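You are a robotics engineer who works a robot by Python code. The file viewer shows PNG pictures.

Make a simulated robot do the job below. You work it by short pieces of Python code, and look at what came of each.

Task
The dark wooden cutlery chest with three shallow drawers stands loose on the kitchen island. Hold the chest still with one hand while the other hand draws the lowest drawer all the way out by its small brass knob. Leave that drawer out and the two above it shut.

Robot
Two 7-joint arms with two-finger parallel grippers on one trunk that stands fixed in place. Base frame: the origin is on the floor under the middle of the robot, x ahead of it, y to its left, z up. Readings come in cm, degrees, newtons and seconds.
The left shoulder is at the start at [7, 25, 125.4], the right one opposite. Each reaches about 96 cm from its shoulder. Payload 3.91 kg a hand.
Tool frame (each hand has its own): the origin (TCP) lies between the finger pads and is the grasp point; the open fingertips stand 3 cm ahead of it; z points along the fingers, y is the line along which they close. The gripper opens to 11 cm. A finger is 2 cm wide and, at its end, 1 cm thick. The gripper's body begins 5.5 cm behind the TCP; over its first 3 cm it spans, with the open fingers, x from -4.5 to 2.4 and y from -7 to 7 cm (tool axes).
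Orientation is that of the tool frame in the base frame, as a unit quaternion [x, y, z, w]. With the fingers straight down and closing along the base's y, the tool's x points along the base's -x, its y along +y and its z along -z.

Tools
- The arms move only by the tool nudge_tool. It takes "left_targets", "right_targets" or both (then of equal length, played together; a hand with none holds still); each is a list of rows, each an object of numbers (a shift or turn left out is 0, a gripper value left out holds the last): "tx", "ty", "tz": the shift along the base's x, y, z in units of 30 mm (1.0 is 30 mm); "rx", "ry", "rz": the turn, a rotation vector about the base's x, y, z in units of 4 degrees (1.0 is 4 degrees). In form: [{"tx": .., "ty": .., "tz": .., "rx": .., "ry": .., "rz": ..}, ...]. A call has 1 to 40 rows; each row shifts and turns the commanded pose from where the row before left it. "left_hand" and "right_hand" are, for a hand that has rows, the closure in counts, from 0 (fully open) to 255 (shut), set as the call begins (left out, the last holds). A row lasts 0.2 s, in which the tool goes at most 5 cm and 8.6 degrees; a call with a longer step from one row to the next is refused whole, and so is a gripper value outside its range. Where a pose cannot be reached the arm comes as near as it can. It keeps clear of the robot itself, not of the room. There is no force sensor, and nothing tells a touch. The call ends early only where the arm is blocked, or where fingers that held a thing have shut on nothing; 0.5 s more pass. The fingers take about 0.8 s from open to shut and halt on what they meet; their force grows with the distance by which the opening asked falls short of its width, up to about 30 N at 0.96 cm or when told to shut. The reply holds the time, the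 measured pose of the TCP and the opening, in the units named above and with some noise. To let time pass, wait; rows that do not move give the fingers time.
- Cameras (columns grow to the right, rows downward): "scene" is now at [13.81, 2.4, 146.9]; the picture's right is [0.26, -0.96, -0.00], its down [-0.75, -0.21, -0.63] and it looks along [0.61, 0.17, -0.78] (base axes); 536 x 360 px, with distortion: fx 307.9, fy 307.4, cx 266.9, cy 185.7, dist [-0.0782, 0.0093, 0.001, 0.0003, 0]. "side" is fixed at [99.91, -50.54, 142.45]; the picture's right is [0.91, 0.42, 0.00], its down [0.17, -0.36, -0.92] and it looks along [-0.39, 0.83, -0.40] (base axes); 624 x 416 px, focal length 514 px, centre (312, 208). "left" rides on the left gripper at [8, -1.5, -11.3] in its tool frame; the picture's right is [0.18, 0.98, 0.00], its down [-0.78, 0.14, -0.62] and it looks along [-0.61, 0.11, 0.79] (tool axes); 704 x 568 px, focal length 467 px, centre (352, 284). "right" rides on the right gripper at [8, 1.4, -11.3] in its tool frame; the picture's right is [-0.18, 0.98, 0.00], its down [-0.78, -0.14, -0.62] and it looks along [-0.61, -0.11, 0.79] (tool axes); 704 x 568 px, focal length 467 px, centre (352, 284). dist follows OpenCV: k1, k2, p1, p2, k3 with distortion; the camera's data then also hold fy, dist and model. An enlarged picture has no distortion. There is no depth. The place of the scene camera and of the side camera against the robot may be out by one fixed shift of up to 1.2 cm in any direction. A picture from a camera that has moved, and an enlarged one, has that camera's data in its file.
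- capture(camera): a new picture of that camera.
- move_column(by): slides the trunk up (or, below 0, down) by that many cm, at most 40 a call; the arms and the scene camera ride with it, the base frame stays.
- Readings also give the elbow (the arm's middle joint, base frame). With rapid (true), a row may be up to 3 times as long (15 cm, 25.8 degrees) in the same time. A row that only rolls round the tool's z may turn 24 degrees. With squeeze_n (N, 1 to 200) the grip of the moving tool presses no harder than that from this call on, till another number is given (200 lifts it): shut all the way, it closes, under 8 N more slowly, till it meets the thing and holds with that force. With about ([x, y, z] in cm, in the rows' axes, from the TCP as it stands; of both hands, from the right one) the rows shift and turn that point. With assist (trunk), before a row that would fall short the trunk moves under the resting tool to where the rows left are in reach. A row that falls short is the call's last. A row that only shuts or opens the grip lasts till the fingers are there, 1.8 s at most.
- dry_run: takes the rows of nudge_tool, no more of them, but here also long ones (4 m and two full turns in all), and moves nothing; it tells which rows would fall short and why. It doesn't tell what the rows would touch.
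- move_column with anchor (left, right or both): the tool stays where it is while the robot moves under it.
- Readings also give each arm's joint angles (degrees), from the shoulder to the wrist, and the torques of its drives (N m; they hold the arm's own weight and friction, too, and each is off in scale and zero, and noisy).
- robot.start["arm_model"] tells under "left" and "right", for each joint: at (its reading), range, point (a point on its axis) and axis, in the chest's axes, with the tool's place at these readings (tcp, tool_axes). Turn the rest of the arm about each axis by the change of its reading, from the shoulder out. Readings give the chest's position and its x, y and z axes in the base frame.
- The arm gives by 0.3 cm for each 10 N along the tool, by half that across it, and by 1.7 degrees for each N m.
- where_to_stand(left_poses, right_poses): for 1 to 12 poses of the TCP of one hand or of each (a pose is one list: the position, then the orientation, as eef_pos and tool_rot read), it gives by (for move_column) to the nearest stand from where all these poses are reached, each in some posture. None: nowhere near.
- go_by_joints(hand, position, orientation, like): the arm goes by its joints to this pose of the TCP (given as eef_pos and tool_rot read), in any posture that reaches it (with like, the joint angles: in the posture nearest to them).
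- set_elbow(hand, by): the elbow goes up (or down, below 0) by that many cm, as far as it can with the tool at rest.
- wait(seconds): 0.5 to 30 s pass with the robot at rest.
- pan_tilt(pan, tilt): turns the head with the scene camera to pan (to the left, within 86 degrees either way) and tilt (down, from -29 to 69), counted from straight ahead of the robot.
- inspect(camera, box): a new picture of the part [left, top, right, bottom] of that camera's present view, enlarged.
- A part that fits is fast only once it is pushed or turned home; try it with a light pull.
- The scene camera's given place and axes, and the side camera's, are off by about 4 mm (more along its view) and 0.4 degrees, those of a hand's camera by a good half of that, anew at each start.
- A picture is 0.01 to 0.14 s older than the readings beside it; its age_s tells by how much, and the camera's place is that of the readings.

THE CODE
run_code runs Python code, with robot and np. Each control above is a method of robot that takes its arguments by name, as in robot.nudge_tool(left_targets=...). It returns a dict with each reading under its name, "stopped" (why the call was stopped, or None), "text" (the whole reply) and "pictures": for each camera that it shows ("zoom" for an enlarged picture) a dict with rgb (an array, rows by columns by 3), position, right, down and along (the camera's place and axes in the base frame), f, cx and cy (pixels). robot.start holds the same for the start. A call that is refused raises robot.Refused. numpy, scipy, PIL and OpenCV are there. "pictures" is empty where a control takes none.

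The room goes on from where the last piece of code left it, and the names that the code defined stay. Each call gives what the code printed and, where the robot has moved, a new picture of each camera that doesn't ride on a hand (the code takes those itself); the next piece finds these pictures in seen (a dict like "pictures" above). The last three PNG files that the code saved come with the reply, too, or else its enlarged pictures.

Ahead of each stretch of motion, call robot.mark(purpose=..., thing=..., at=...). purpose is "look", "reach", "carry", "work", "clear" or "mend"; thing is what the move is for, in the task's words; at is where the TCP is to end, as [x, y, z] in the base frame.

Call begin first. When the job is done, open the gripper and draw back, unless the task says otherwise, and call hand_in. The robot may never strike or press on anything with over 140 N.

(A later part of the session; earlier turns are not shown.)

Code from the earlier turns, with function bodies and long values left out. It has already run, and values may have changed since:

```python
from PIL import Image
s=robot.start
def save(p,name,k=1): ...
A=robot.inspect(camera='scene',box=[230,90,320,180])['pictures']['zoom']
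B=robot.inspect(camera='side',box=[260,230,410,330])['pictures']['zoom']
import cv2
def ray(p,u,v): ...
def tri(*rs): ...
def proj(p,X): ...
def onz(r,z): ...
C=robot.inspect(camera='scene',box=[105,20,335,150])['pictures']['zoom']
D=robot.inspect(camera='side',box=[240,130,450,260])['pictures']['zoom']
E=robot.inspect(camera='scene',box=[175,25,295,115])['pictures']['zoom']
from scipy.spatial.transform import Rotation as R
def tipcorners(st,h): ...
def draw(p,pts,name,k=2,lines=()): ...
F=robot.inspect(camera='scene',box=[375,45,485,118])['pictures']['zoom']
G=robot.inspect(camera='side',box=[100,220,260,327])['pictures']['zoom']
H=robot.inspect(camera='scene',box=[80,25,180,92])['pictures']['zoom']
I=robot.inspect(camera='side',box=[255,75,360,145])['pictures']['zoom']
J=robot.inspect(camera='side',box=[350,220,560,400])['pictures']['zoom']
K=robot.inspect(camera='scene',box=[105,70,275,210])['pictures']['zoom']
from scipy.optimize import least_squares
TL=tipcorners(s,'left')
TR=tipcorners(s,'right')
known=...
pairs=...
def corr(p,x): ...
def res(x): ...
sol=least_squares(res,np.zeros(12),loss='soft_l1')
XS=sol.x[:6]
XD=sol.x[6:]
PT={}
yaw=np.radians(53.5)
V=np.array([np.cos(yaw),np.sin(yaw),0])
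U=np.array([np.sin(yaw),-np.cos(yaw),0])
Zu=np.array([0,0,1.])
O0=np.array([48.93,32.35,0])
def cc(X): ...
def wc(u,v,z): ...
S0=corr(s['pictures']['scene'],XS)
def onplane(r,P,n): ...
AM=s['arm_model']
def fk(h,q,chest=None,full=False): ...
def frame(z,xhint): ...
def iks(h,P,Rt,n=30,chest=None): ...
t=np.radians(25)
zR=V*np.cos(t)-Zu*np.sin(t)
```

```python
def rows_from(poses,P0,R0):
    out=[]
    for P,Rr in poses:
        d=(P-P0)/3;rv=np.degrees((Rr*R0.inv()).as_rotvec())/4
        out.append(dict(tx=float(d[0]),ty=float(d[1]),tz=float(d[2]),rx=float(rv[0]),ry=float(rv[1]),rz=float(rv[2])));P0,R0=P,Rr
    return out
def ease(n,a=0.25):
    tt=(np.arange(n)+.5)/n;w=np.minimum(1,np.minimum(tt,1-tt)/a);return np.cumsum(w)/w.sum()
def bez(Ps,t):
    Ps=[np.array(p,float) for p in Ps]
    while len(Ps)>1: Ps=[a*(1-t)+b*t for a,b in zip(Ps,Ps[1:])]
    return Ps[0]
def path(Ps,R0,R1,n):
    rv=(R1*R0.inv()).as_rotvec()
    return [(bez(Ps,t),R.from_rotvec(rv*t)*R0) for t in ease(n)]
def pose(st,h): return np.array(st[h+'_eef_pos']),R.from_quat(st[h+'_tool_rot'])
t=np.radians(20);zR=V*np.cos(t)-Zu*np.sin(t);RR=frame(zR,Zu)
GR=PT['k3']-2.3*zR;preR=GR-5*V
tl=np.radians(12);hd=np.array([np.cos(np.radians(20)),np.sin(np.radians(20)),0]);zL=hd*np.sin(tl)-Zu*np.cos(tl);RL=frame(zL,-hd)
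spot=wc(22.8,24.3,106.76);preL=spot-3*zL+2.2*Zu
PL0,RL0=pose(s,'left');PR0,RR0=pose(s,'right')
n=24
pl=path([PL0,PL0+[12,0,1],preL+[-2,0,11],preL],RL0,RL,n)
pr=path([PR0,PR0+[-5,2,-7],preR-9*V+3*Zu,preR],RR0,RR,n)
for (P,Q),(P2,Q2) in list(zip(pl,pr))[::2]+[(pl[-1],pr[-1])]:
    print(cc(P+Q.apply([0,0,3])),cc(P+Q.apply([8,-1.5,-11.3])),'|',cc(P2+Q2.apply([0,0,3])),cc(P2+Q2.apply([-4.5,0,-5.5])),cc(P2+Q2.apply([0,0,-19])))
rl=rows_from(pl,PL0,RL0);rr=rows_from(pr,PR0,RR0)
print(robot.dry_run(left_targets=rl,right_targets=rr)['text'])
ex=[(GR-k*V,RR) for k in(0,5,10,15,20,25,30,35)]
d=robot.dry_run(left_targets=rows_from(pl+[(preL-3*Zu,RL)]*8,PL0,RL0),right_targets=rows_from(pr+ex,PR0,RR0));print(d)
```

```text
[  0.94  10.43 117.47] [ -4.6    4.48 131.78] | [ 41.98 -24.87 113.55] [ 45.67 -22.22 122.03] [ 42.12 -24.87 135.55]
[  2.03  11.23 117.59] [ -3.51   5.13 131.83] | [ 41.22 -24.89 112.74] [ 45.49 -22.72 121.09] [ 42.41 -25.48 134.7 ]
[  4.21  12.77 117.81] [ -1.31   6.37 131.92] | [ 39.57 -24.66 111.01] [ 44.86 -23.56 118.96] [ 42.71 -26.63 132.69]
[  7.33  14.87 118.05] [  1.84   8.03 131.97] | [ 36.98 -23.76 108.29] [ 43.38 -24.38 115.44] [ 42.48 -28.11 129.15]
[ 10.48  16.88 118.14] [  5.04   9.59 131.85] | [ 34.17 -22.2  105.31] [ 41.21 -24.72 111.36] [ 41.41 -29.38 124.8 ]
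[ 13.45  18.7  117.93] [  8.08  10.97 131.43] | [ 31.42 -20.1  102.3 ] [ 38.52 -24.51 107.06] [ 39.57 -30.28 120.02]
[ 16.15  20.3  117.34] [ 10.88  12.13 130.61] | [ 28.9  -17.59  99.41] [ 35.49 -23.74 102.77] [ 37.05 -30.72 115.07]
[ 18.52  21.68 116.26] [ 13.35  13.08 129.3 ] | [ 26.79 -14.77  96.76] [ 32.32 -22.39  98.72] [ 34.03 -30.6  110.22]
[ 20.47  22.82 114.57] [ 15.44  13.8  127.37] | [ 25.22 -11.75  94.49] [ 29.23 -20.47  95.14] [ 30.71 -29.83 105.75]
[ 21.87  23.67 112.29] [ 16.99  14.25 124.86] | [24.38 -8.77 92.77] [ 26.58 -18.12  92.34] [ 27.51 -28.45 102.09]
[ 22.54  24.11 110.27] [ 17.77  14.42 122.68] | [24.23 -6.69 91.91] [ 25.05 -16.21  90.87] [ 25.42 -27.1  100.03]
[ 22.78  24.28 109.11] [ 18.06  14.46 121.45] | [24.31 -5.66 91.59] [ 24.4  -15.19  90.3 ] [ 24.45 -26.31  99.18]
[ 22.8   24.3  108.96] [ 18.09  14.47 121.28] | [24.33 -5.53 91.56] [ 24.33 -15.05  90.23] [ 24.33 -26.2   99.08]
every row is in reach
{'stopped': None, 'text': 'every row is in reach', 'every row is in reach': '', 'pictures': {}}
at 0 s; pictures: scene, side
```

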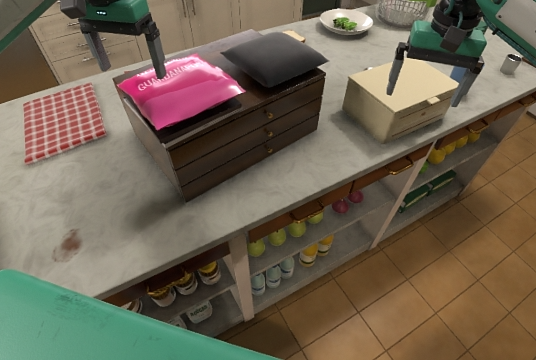

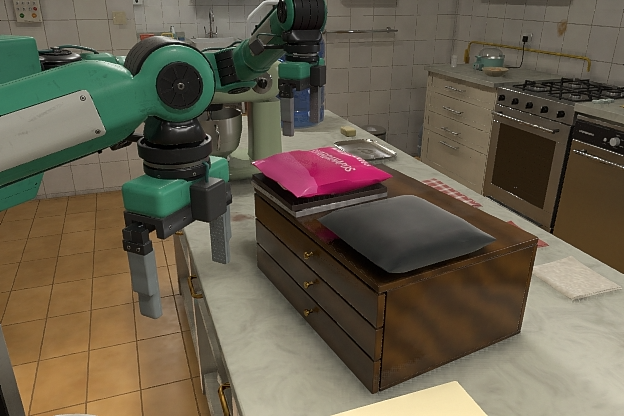

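```python
robot.mark(purpose='reach',thing='brass knob of the lowest drawer (right hand), top of the cutlery chest (left hand)',at=[float(x) for x in preR])
st=robot.nudge_tool(left_targets=rl,right_targets=rr,left_hand=255,right_hand=165)
print(st['text'])
cmdL=(preL.copy(),RL);cmdR=(preR.copy(),RR)
print(preL,RL.as_quat(),preR,RR.as_quat())
r=robot.capture(camera='right')['pictures']['right'];l=robot.capture(camera='left')['pictures']['left']
draw(r,[PT['k1'],PT['k2'],PT['k3']]+tipcorners(st,'right'),'r.png',2,[(wc(10,0,94.15),wc(40,0,94.2))])
draw(l,[spot,PT['pinkBR'],wc(24.92,20.33,109.3)],'l.png',1,[(wc(12,31.06,106.76),wc(35,31.06,106.76))])
```

```text
time_s: 6.0
left_eef_pos: [81.04, 38.28, 111.98]
left_tool_rot: [-0.173, 0.979, 0.019, 0.103]
left_grip_width: 0.02
left_joint angles: [89.1, 34.0, -77.7, 52.2, 74.7, -89.1, 36.9]
left_joint torques: [27.08, -1.4, 11.12, 2.71, -0.15, 0.34, -0.02]
left_elbow: [41.47, 45.83, 125.62]
right_eef_pos: [63.44, 10.97, 92.76]
right_tool_rot: [0.733, 0.367, 0.511, -0.257]
right_grip_width: 3.85
right_joint angles: [34.3, 13.1, -54.3, 91.5, -146.3, 31.4, 1.7]
right_joint torques: [13.23, -2.46, 6.46, 6.54, -0.12, -0.9, -0.15]
right_elbow: [29.84, -32.27, 94.18]
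left joints allow a turn about the tool's z of: [210.0, -140.0]
right joints allow a turn about the tool's z of: [90.0, -210.0]
trunk travel left (down, up): [-68.9, 25.1]
chest position: [0.48, 0.11, 125.67]
chest axes: [[1.0, 0.0, -0.0042], [0.0, 1.0, -0.001], [0.0042, 0.001, 1.0]]
head pan, tilt: [15.3, 50.6]
[ 81.13  38.11 111.89] [-0.17  0.98  0.02  0.1 ] [63.52 11.17 92.58] [ 0.73  0.37  0.51 -0.26]
at 6 s; pictures: scene, side, r.png, l.png
```

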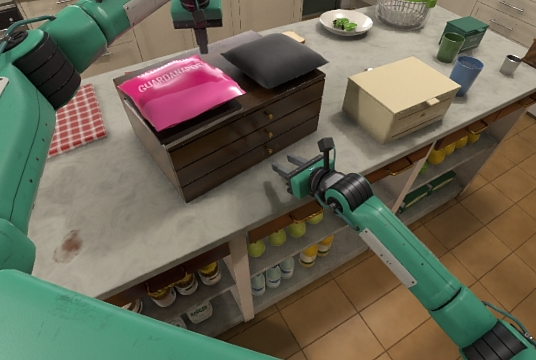

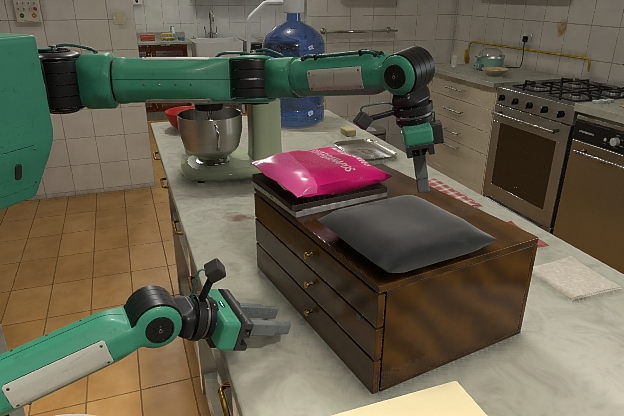

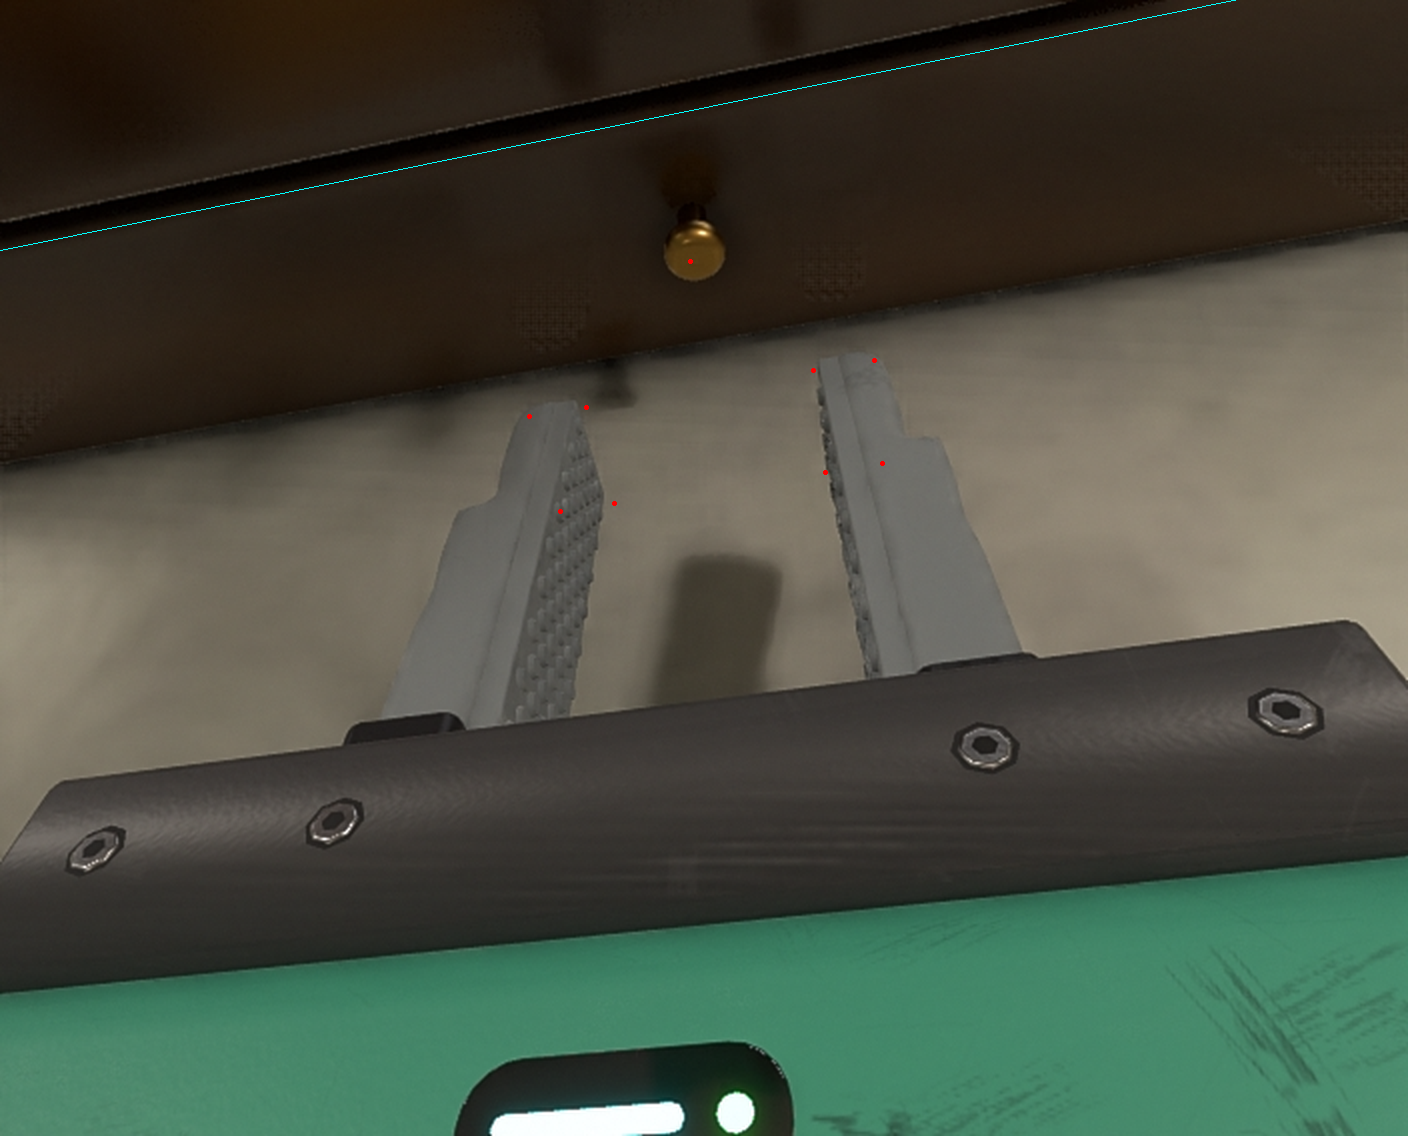

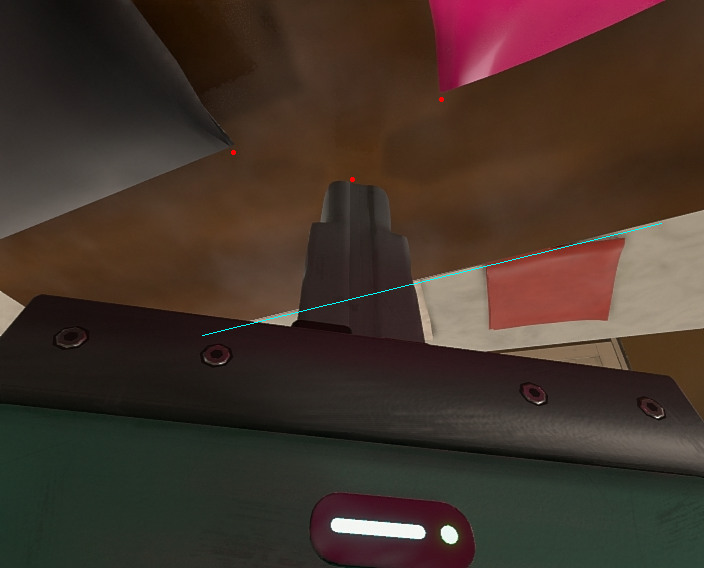

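```python
z=robot.inspect(camera='side',box=[225,280,330,355]);M=z['pictures']['zoom']
z2_=robot.inspect(camera='scene',box=[240,130,330,195]);N=z2_['pictures']['zoom']
for q in(z,z2_): print({k:q.get(k) for k in('left_eef_pos','right_eef_pos','left_joint torques','right_joint torques')})
draw(corr(M,XD),[PT['k3']]+tipcorners(st,'right'),'M.png');draw(corr(N,XS),[PT['k3']]+tipcorners(st,'right'),'N.png')
```

```text
{'left_eef_pos': None, 'right_eef_pos': None, 'left_joint torques': None, 'right_joint torques': None}
{'left_eef_pos': None, 'right_eef_pos': None, 'left_joint torques': None, 'right_joint torques': None}
at 6 s; pictures: M.png, N.png
```

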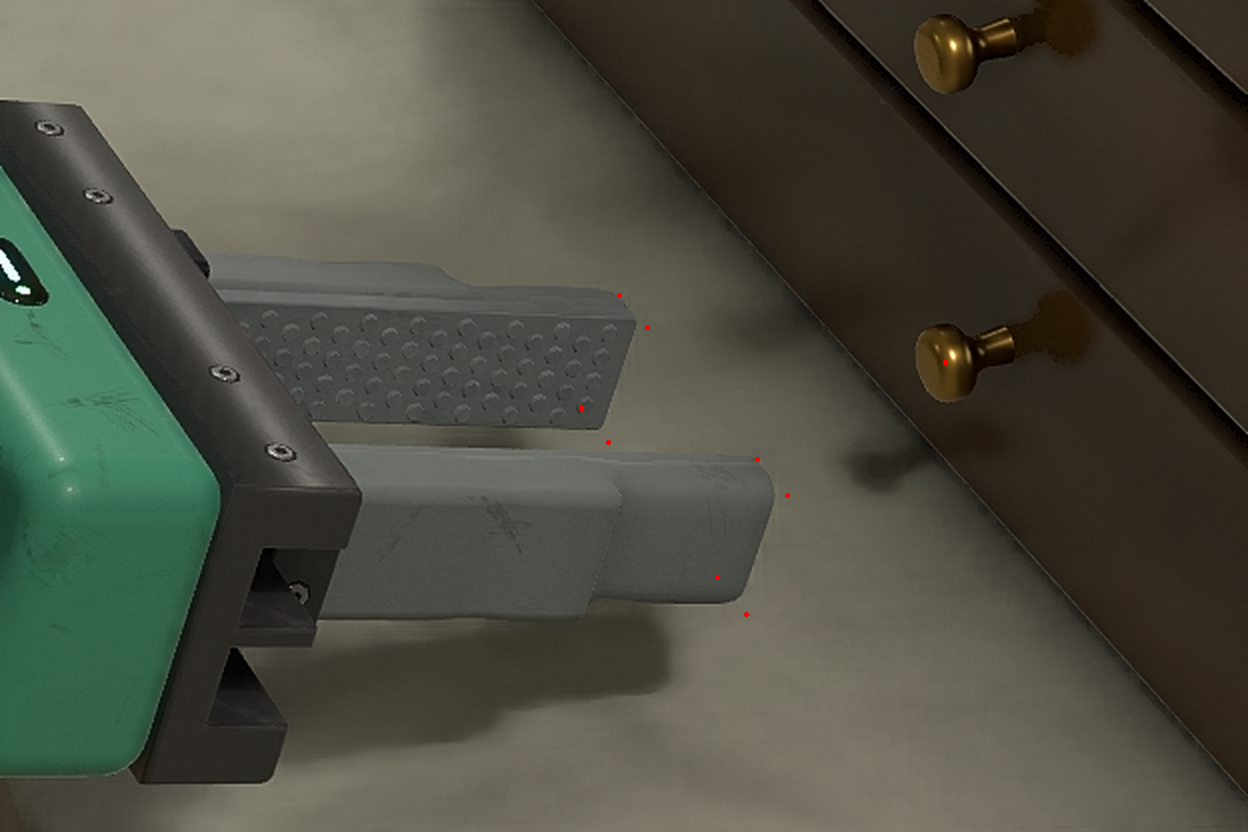

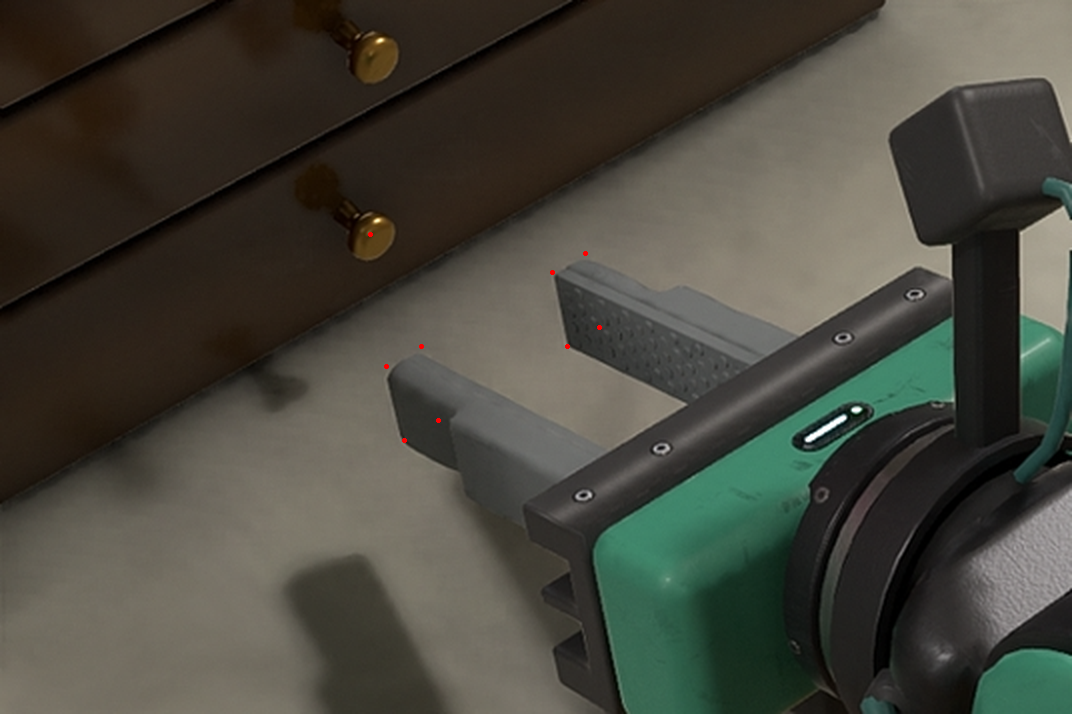

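```python
def lin(d,n,a=0.35):
    e=np.diff(np.r_[0,ease(n,a)]);return [dict(tx=float(d[0]*k/3),ty=float(d[1]*k/3),tz=float(d[2]*k/3)) for k in e]
def show(q):
    print('t',q['time_s'],'stopped',q['stopped'],'trunk',q.get('chest position'))
    for h in('left','right'):
        P,Q=pose(q,h);print(h,cc(P),'tip',cc(P+Q.apply([0,0,3])),'rot err',np.degrees((Q*(RL if h=='left' else RR).inv()).as_rotvec()),'w',q[h+'_grip_width'],'\n  q',q[h+'_joint angles'],'tau',q[h+'_joint torques'],'elbow',q[h+'_elbow'])
def jac(h,q):
    a=np.array(q[h+'_joint angles']);Jm=[]
    def tip(a): P,M=fk(h,a,q);return P+M@[0,0,2.6]
    for i in range(7):
        d=np.zeros(7);d[i]=.01;Jm.append((tip(a+d)-tip(a-d))/100/np.radians(.02))
    return np.array(Jm)
def force(h,q,q0):
    f=np.linalg.lstsq(jac(h,q),np.array(q[h+'_joint torques'])-np.array(q0[h+'_joint torques']),rcond=None)[0];return np.array([f@U,f@V,f[2]])
dL=-2.9*Zu;dR=5.2*V-0.2*Zu+0.03*U
robot.mark(purpose='reach',thing='top of the cutlery chest, to hold it still (left hand); brass knob of the lowest drawer (right hand)',at=[float(x) for x in pose(st,'right')[0]+dR])
st2=robot.nudge_tool(left_targets=lin(dL,6),right_targets=lin(dR,6))
show(st);show(st2);print(force('left',st2,st),force('right',st2,st))
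r=robot.capture(camera='right')['pictures']['right']
M=robot.inspect(camera='side',box=[250,275,355,350])['pictures']['zoom'];N=robot.inspect(camera='scene',box=[240,125,330,190])['pictures']['zoom']
draw(r,[],'r.png',1);draw(corr(M,XD),[PT['k3']],'M.png');draw(corr(N,XS),[PT['k3']],'N.png')
```

```text
t 6.0 stopped None trunk [0.48, 0.11, 125.67]
left [ 22.28  23.87 111.98] tip [ 22.63  24.39 109.05] rot err [0.09 0.   0.05] w 0.02 
  q [89.1, 34.0, -77.7, 52.2, 74.7, -89.1, 36.9] tau [27.08, -1.4, 11.12, 2.71, -0.15, 0.34, -0.02] elbow [41.47, 45.83, 125.62]
right [24.38 -8.56 92.76] tip [24.39 -5.74 91.72] rot err [-0.09  0.19 -0.24] w 3.85 
  q [34.3, 13.1, -54.3, 91.5, -146.3, 31.4, 1.7] tau [13.23, -2.46, 6.46, 6.54, -0.12, -0.9, -0.15] elbow [29.84, -32.27, 94.18]
t 7.4 stopped None trunk [0.48, 0.2, 125.63]
left [ 22.48  23.77 109.89] tip [ 22.84  24.3  106.96] rot err [ 0.15 -0.33  0.05] w 0.02 
  q [87.1, 34.1, -77.4, 52.6, 73.7, -87.1, 37.4] tau [18.0, -2.42, 4.55, 3.74, 1.08, -0.21, 0.04] elbow [41.6, 45.79, 124.37]
right [24.26 -3.26 92.5 ] tip [24.25 -0.44 91.46] rot err [-0.06  0.24  0.12] w 3.85 
  q [38.2, 6.7, -55.5, 81.5, -144.9, 29.0, -0.4] tau [14.58, -3.54, 6.41, 6.64, -0.19, -0.84, -0.07] elbow [32.57, -28.12, 95.28]
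[ -2.24  -4.37 -12.45] [0.44 3.89 0.17]
at 7 s; pictures: scene, side, r.png, M.png, N.png
```

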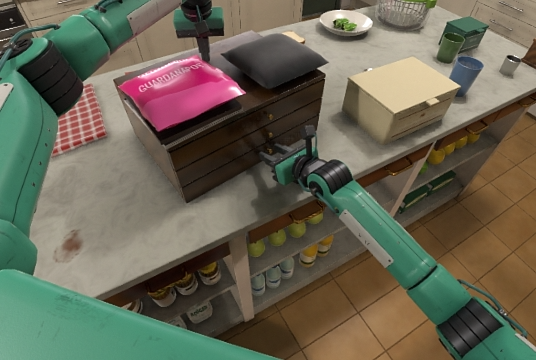

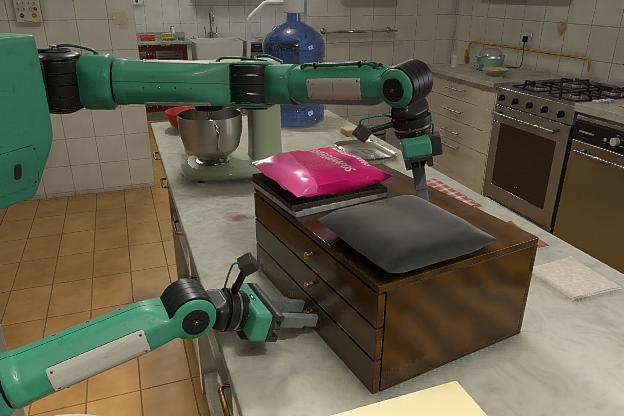

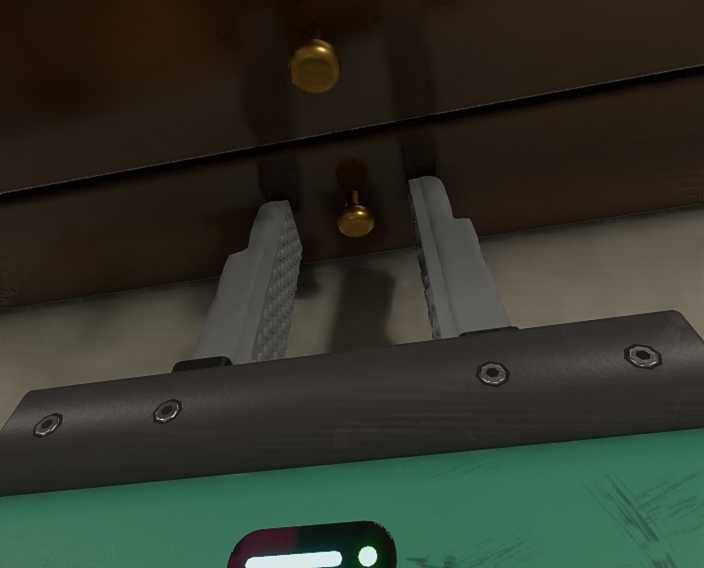

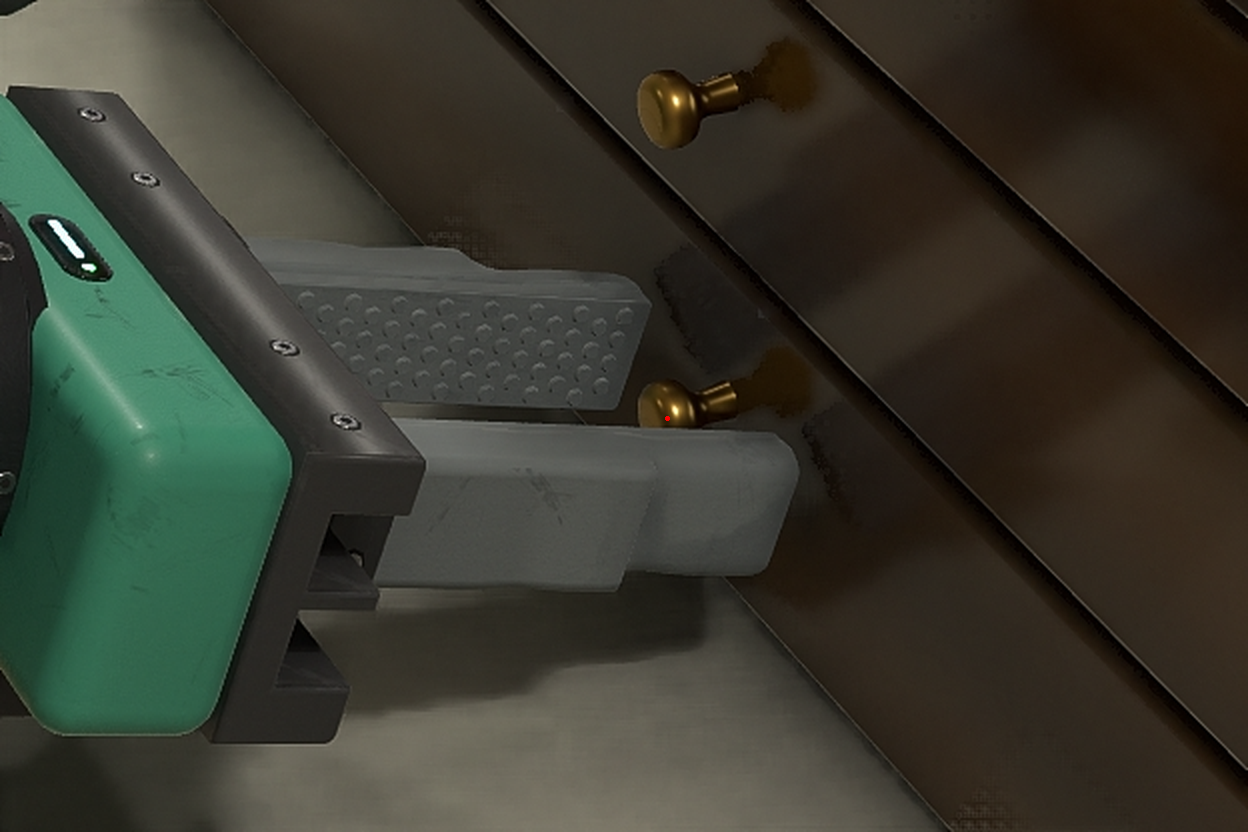

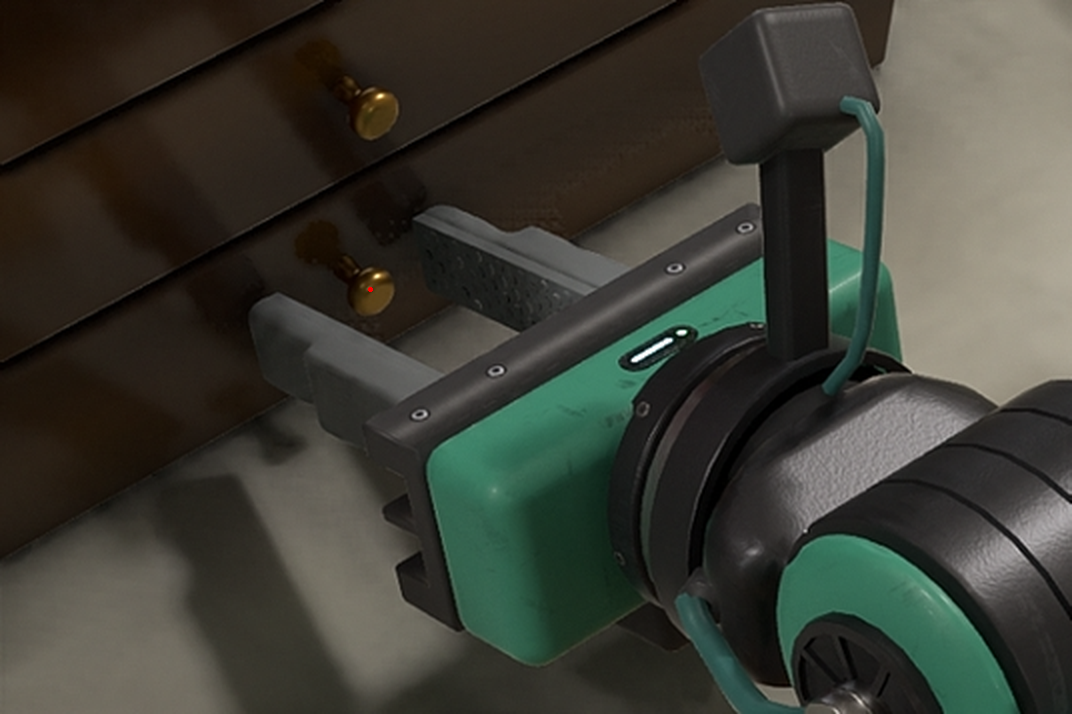

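```python
robot.mark(purpose='reach',thing='brass knob of the lowest drawer, while the left hand holds the chest',at=st2['right_eef_pos'])
st3=robot.nudge_tool(left_targets=lin(-0.9*Zu,4),right_targets=[{'tx':0.0}]*4,right_hand=255)
show(st3);print(force('left',st3,st),force('right',st3,st2))
r3=robot.capture(camera='right')['pictures']['right'];l3=robot.capture(camera='left')['pictures']['left']
Image.fromarray(np.hstack([l3['rgb'],r3['rgb']])).save('lr.png')
g3=robot.inspect(camera='right',box=[280,150,430,270])['pictures']['zoom'];save(g3,'g.png')
```

```text
t 8.5 stopped None trunk [0.18, 0.03, 125.74]
left [ 22.47  23.75 109.89] tip [ 22.85  24.29 106.96] rot err [ 0.01 -0.82  0.01] w 0.02 
  q [86.9, 34.0, -77.2, 52.3, 73.4, -86.8, 37.2] tau [7.1, -4.74, -2.25, 3.24, 2.2, -0.52, -0.02] elbow [41.02, 45.96, 124.07]
right [24.45 -3.43 92.33] tip [24.45 -0.62 91.29] rot err [-0.13  0.17 -0.01] w 1.12 
  q [38.5, 6.6, -55.6, 80.9, -144.7, 28.9, -0.6] tau [14.22, -5.65, 5.92, 7.37, 0.12, -0.94, -0.14] elbow [32.55, -28.02, 95.3]
[ -0.1   -5.55 -28.57] [-2.    2.08  0.05]
at 9 s; pictures: scene, side, lr.png, g.png
```

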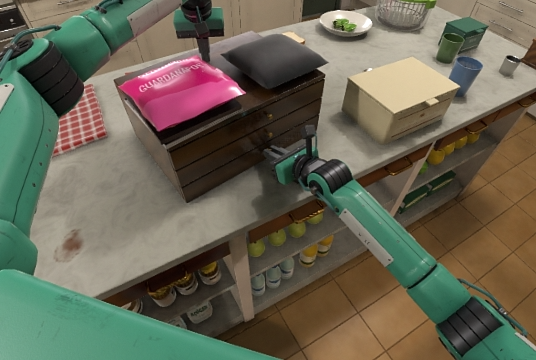

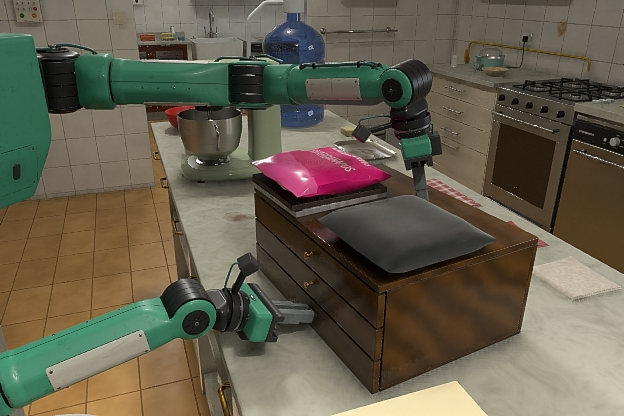

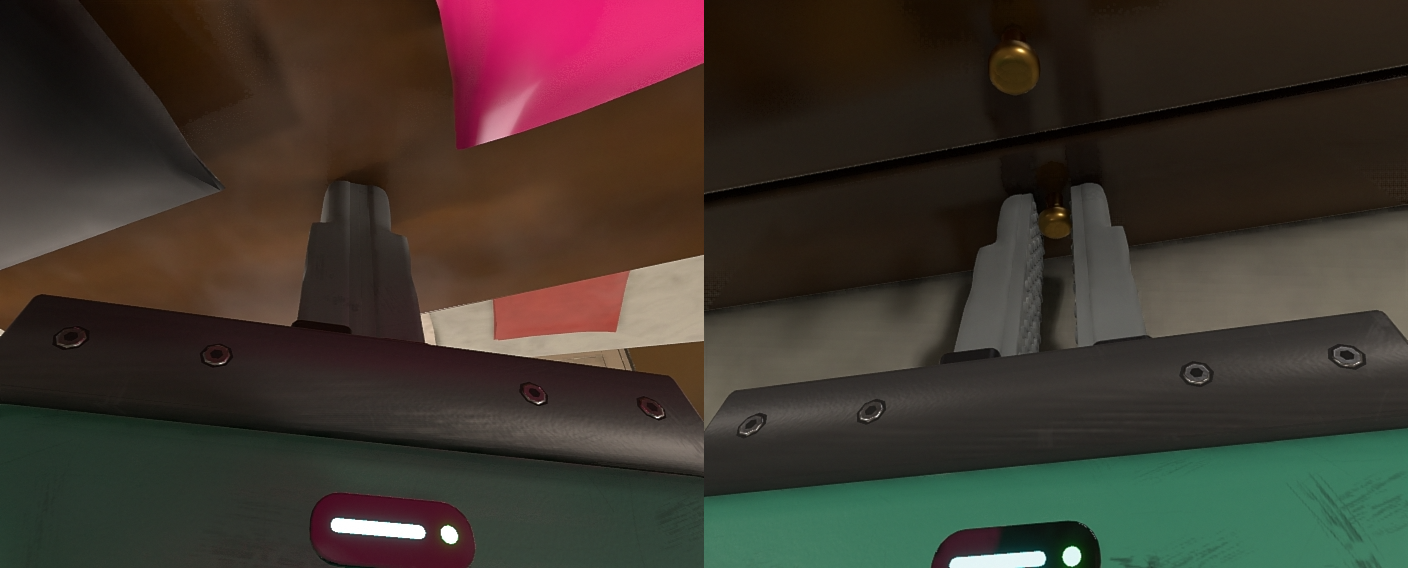

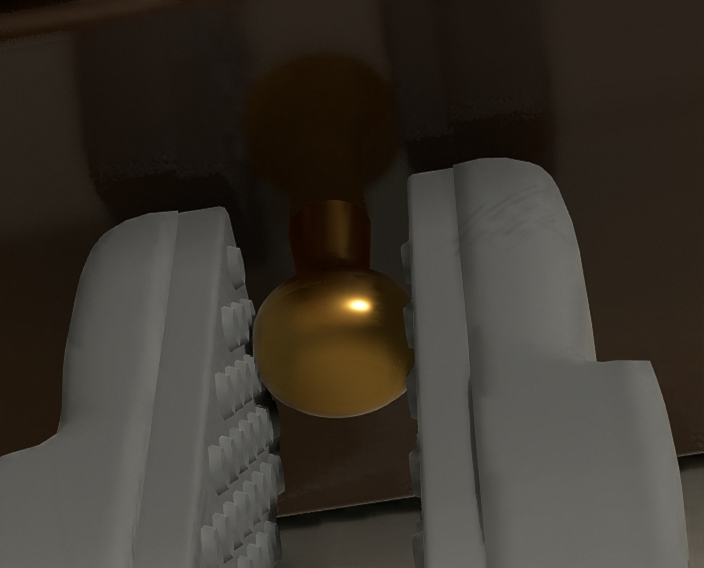

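```python
ref=robot.inspect(camera='side',box=[350,220,560,400])['pictures']['zoom']
def chest_shift():
    p=robot.inspect(camera='side',box=[350,220,560,400])['pictures']['zoom'];o=[]
    g0=cv2.cvtColor(J['rgb'],cv2.COLOR_RGB2GRAY);g1=cv2.cvtColor(p['rgb'],cv2.COLOR_RGB2GRAY)
    for (u,v) in[(504,45),(140,160)]:
        a=cv2.resize(g0[v-18:v+18,u-25:u+8],None,fx=4,fy=4,interpolation=cv2.INTER_CUBIC);b=cv2.resize(g1[v-43:v+43,u-50:u+33],None,fx=4,fy=4,interpolation=cv2.INTER_CUBIC)
        _,m,_,loc=cv2.minMaxLoc(cv2.matchTemplate(b,a,cv2.TM_CCOEFF_NORMED));o.append((loc[0]/4-25,loc[1]/4-25,round(m,2)))
    return o
def check(q):
    show(q);print('F left',force('left',q,st),'F right',force('right',q,st3),'chest shift px (~14/cm)',chest_shift())
    g=robot.inspect(camera='right',box=[280,150,430,270])['pictures']['zoom'];r=robot.capture(camera='right')['pictures']['right']
    Image.fromarray(np.hstack([g['rgb'],r['rgb']])).save('g.png')
robot.mark(purpose='work',thing='lowest drawer, drawn out by its brass knob while the left hand holds the chest',at=[float(x) for x in pose(st3,'right')[0]-3*V])
st4=robot.nudge_tool(right_targets=lin(-3*V,5));pulled=3
check(st4)
```

```text
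t 9.8 stopped None trunk [0.16, 0.04, 125.43]
left [ 22.47  23.75 109.89] tip [ 22.85  24.3  106.96] rot err [ 0.02 -0.82 -0.1 ] w 0.02 
  q [88.0, 34.1, -79.1, 52.1, 75.1, -86.4, 37.2] tau [6.67, -3.58, -2.0, 2.37, 1.65, -0.34, 0.1] elbow [41.04, 45.84, 124.81]
right [24.38 -6.4  92.45] tip [24.39 -3.58 91.41] rot err [-0.21  0.21 -0.34] w 1.11 
  q [36.3, 10.3, -55.0, 87.1, -146.0, 30.8, 1.3] tau [15.6, -4.66, 6.4, 8.13, 0.09, -1.48, -0.14] elbow [31.44, -30.39, 94.17]
F left [  0.72  -2.42 -29.53] F right [ 0.67 -2.98  2.32] chest shift px (~14/cm) [(0.0, 0.0, 1.0), (0.0, 0.0, 0.95)]
at 10 s; pictures: scene, side, g.png
```

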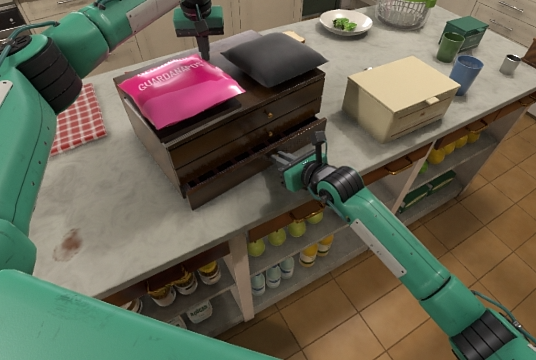

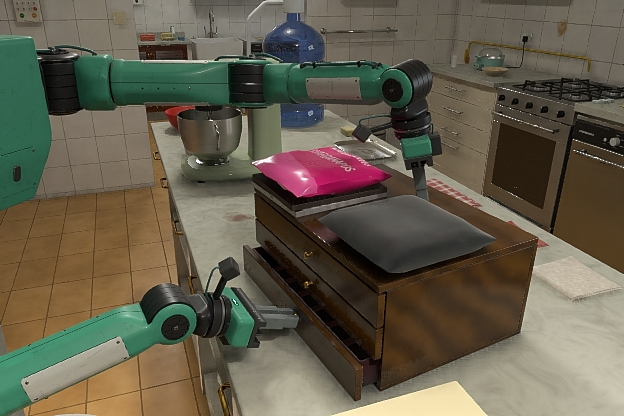

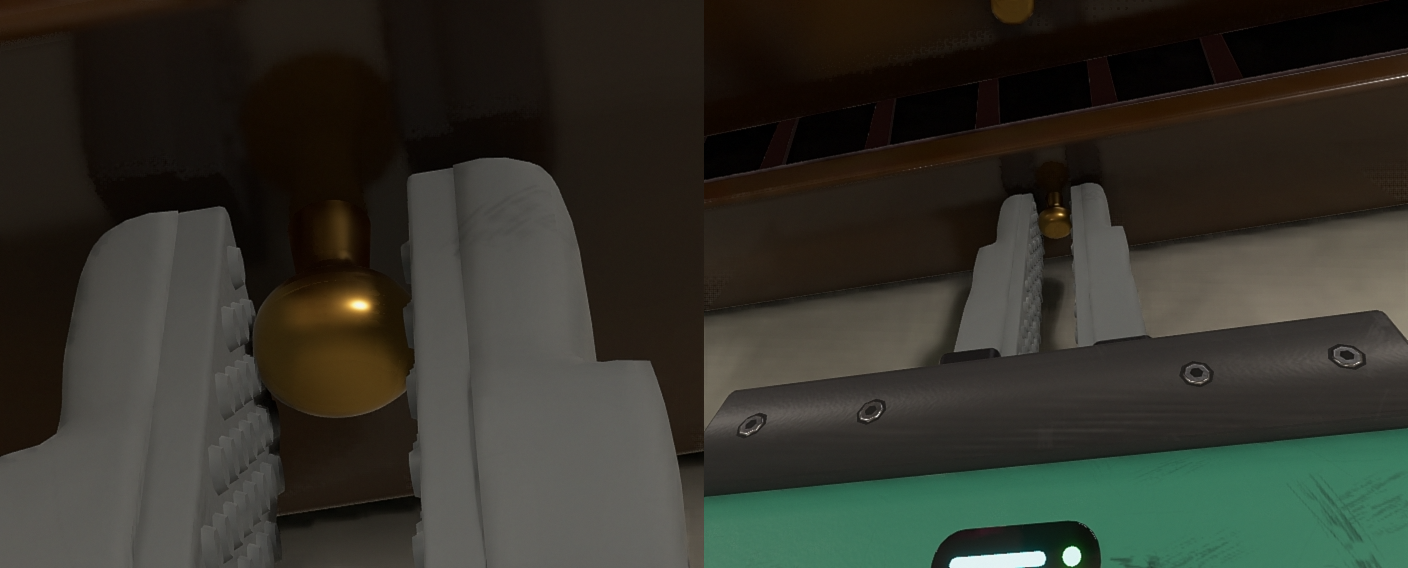

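```python
robot.mark(purpose='work',thing='lowest drawer, drawn out by its brass knob while the left hand holds the chest',at=[float(x) for x in pose(st3,'right')[0]-15*V])
st5=robot.nudge_tool(right_targets=lin(-12*V,11));pulled=15
check(st5)
```

```text
t 12.4 stopped None trunk [0.32, -0.08, 125.34]
left [ 22.48  23.75 109.89] tip [ 22.86  24.3  106.96] rot err [ 0.13 -0.8  -0.09] w 0.02 
  q [88.0, 34.1, -79.1, 52.1, 75.1, -86.4, 37.2] tau [5.82, -4.01, -2.08, 3.27, 2.01, -0.4, 0.04] elbow [41.04, 45.84, 124.81]
right [ 24.35 -18.5   92.33] tip [ 24.36 -15.69  91.28] rot err [-0.38  0.4  -0.24] w 1.12 
  q [27.0, 25.1, -52.0, 106.2, -146.5, 32.5, 3.7] tau [12.1, -2.49, 6.02, 9.55, 0.58, -1.56, -0.19] elbow [24.79, -40.33, 93.17]
F left [ -0.08  -4.5  -30.1 ] F right [ -2.57 -14.92   3.62] chest shift px (~14/cm) [(0.0, 0.0, 1.0), (0.0, 0.0, 0.96)]
at 12 s; pictures: scene, side, g.png
```

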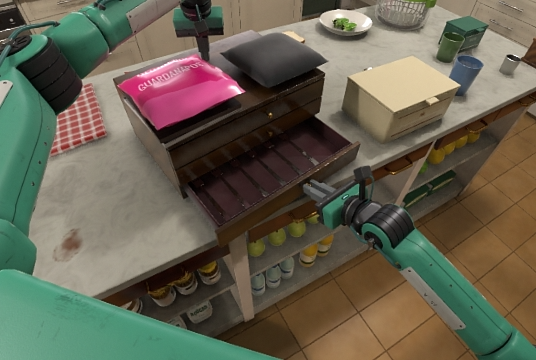

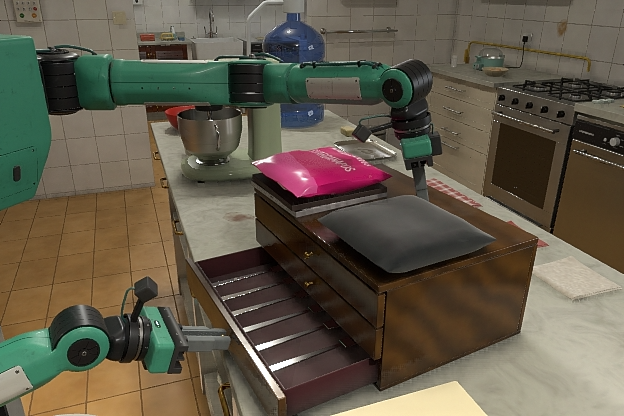

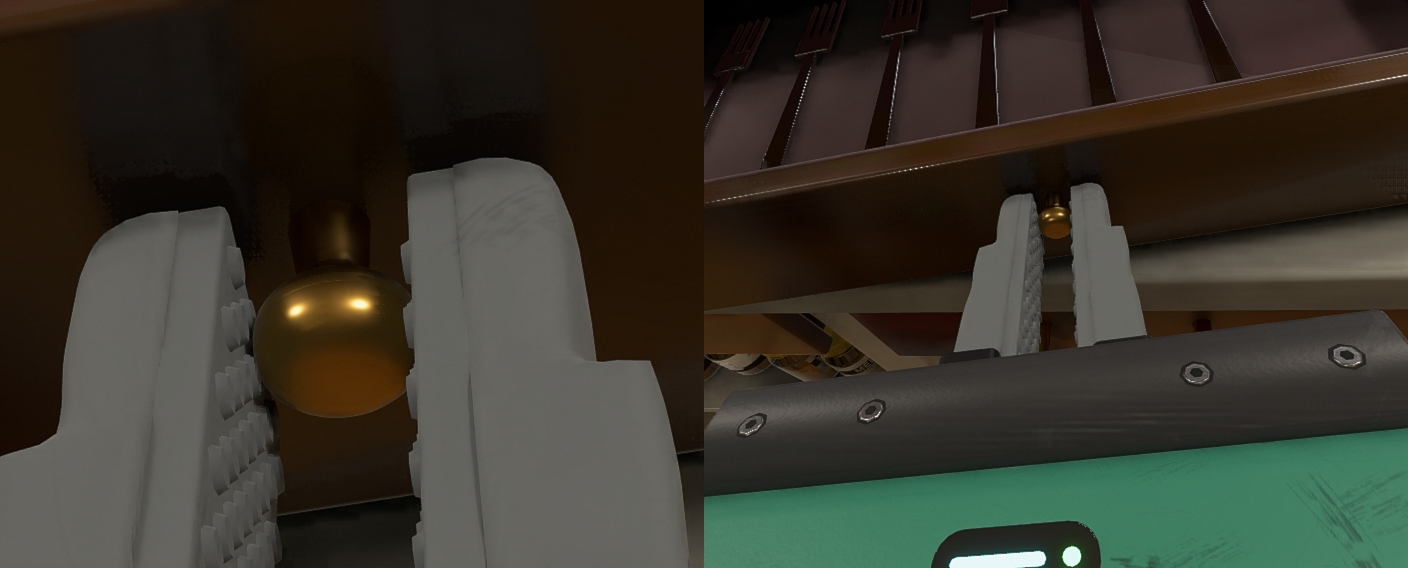

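```python
v0=-3.45;prev=st5
tpl=cv2.cvtColor(robot.inspect(camera='right',box=[280,150,430,270])['pictures']['zoom']['rgb'],cv2.COLOR_RGB2GRAY)[265:425,285:395]
def slip():
    g=cv2.cvtColor(robot.inspect(camera='right',box=[280,150,430,270])['pictures']['zoom']['rgb'],cv2.COLOR_RGB2GRAY)
    _,m,_,loc=cv2.minMaxLoc(cv2.matchTemplate(g[100:480,265:415],tpl,cv2.TM_CCOEFF_NORMED));return loc[1]+100-265,round(m,2)
robot.mark(purpose='work',thing='lowest drawer, drawn to its end stop while the left hand holds the chest',at=[float(x) for x in pose(st3,'right')[0]-22*V])
while pulled<23.9:
    q=robot.nudge_tool(right_targets=lin(-1.5*V,2));pulled+=1.5
    out=v0-cc(q['right_eef_pos'])[1];dF=force('right',q,prev);sl=slip();cs=chest_shift()
    print(pulled,round(out,2),dF,sl,cs,q['right_grip_width'],q['stopped'],q['time_s'])
    last=prev;prev=q
    if pulled-out>0.3 or dF[1]<-8 or abs(sl[0])>8 or abs(cs[0][0])>1 or q['stopped']: break
check(q)
```

```text
16.5 16.54 [ 1.23 -0.85  0.71] (0, 1.0) [(0.0, 0.0, 1.0), (0.0, 0.0, 0.98)] 1.12 None 13.1
18.0 17.93 [ 0.19 -5.42  1.45] (0, 1.0) [(0.0, 0.0, 1.0), (0.0, 0.0, 0.97)] 1.11 None 13.9
19.5 19.52 [-2.1  -2.01 -1.75] (0, 1.0) [(0.0, 0.0, 1.0), (0.0, 0.0, 0.97)] 1.12 None 14.7
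21.0 20.65 [ 4.48  1.27 -4.4 ] (-99, 0.27) [(-0.25, 0.0, 0.99), (-0.5, 0.0, 0.97)] 0.0 None 16.4
t 16.4 stopped None trunk [0.12, 0.06, 125.42]
left [ 22.47  23.73 109.89] tip [ 22.83  24.28 106.96] rot err [ 0.32 -0.65  0.05] w 0.02 
  q [88.0, 33.9, -79.2, 51.8, 74.9, -86.3, 37.2] tau [6.76, -6.16, -1.79, 3.62, 2.39, -0.48, 0.03] elbow [41.29, 45.82, 124.64]
right [ 24.27 -24.1   92.44] tip [ 24.26 -21.29  91.4 ] rot err [-0.06  0.24  0.12] w 0.0 
  q [22.4, 32.5, -50.2, 113.1, -144.5, 30.5, 3.1] tau [9.21, 2.09, 6.82, 6.31, -0.14, -0.79, -0.1] elbow [21.33, -45.17, 94.08]
F left [  1.83  -5.88 -29.24] F right [  1.21 -21.95  -0.05] chest shift px (~14/cm) [(-0.25, 0.0, 0.99), (-0.5, 0.0, 0.97)]
at 16 s; pictures: scene, side, g.png
```

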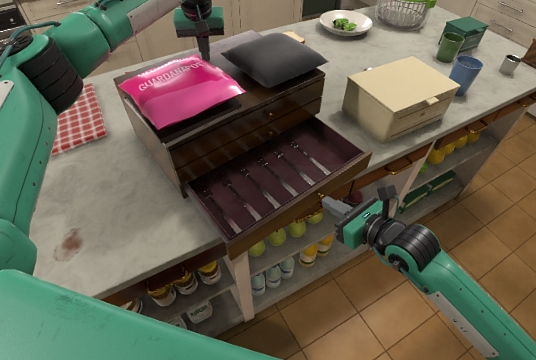

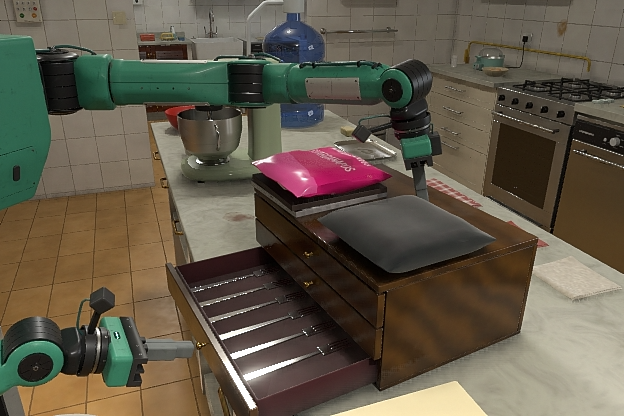

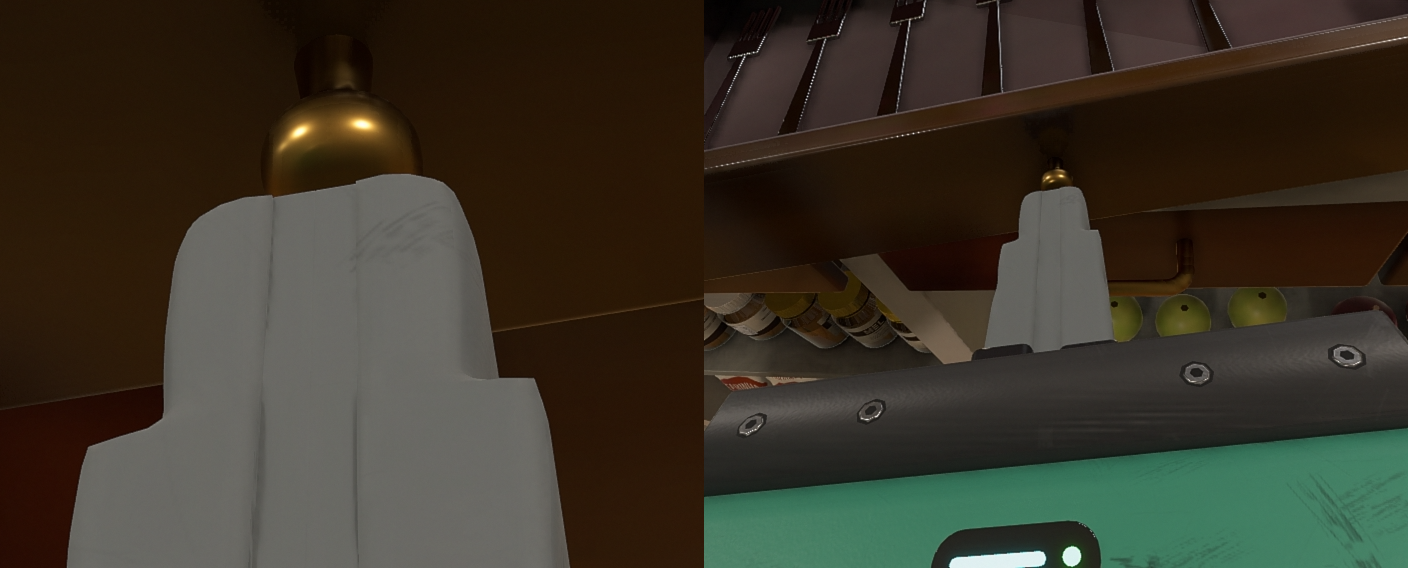

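```python
print(q['text'])
M=robot.inspect(camera='side',box=[150,305,255,380])['pictures']['zoom'];N=robot.inspect(camera='scene',box=[170,100,390,265])['pictures']['zoom']
M2=robot.inspect(camera='side',box=[160,235,410,416])['pictures']['zoom']
draw(corr(M,XD),[PT['k3']-k*V for k in(18,19,19.5,20)],'M.png');draw(corr(N,XS),[PT['k3']-19.5*V],'N.png');draw(M2,[],'M2.png')
```

```text
time_s: 16.4
left_eef_pos: [81.11, 38.06, 109.89]
left_tool_rot: [-0.173, 0.979, 0.02, 0.109]
left_grip_width: 0.02
left_joint angles: [88.0, 33.9, -79.2, 51.8, 74.9, -86.3, 37.2]
left_joint torques: [6.76, -6.16, -1.79, 3.62, 2.39, -0.48, 0.03]
left_elbow: [41.29, 45.82, 124.64]
right_eef_pos: [54.1, -1.46, 92.44]
right_tool_rot: [0.732, 0.369, 0.51, -0.259]
right_grip_width: 0.0
right_joint angles: [22.4, 32.5, -50.2, 113.1, -144.5, 30.5, 3.1]
right_joint torques: [9.21, 2.09, 6.82, 6.31, -0.14, -0.79, -0.1]
right_elbow: [21.33, -45.17, 94.08]
right joints allow a turn about the tool's z of: [160.0, -200.0]
trunk travel left (down, up): [-68.9, 25.1]
chest position: [0.12, 0.06, 125.42]
chest axes: [[1.0, 0.0001, -0.0009], [-0.0001, 1.0, 0.0003], [0.0009, -0.0003, 1.0]]
head pan, tilt: [15.3, 50.6]
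at 16 s; pictures: M.png, N.png, M2.png
```

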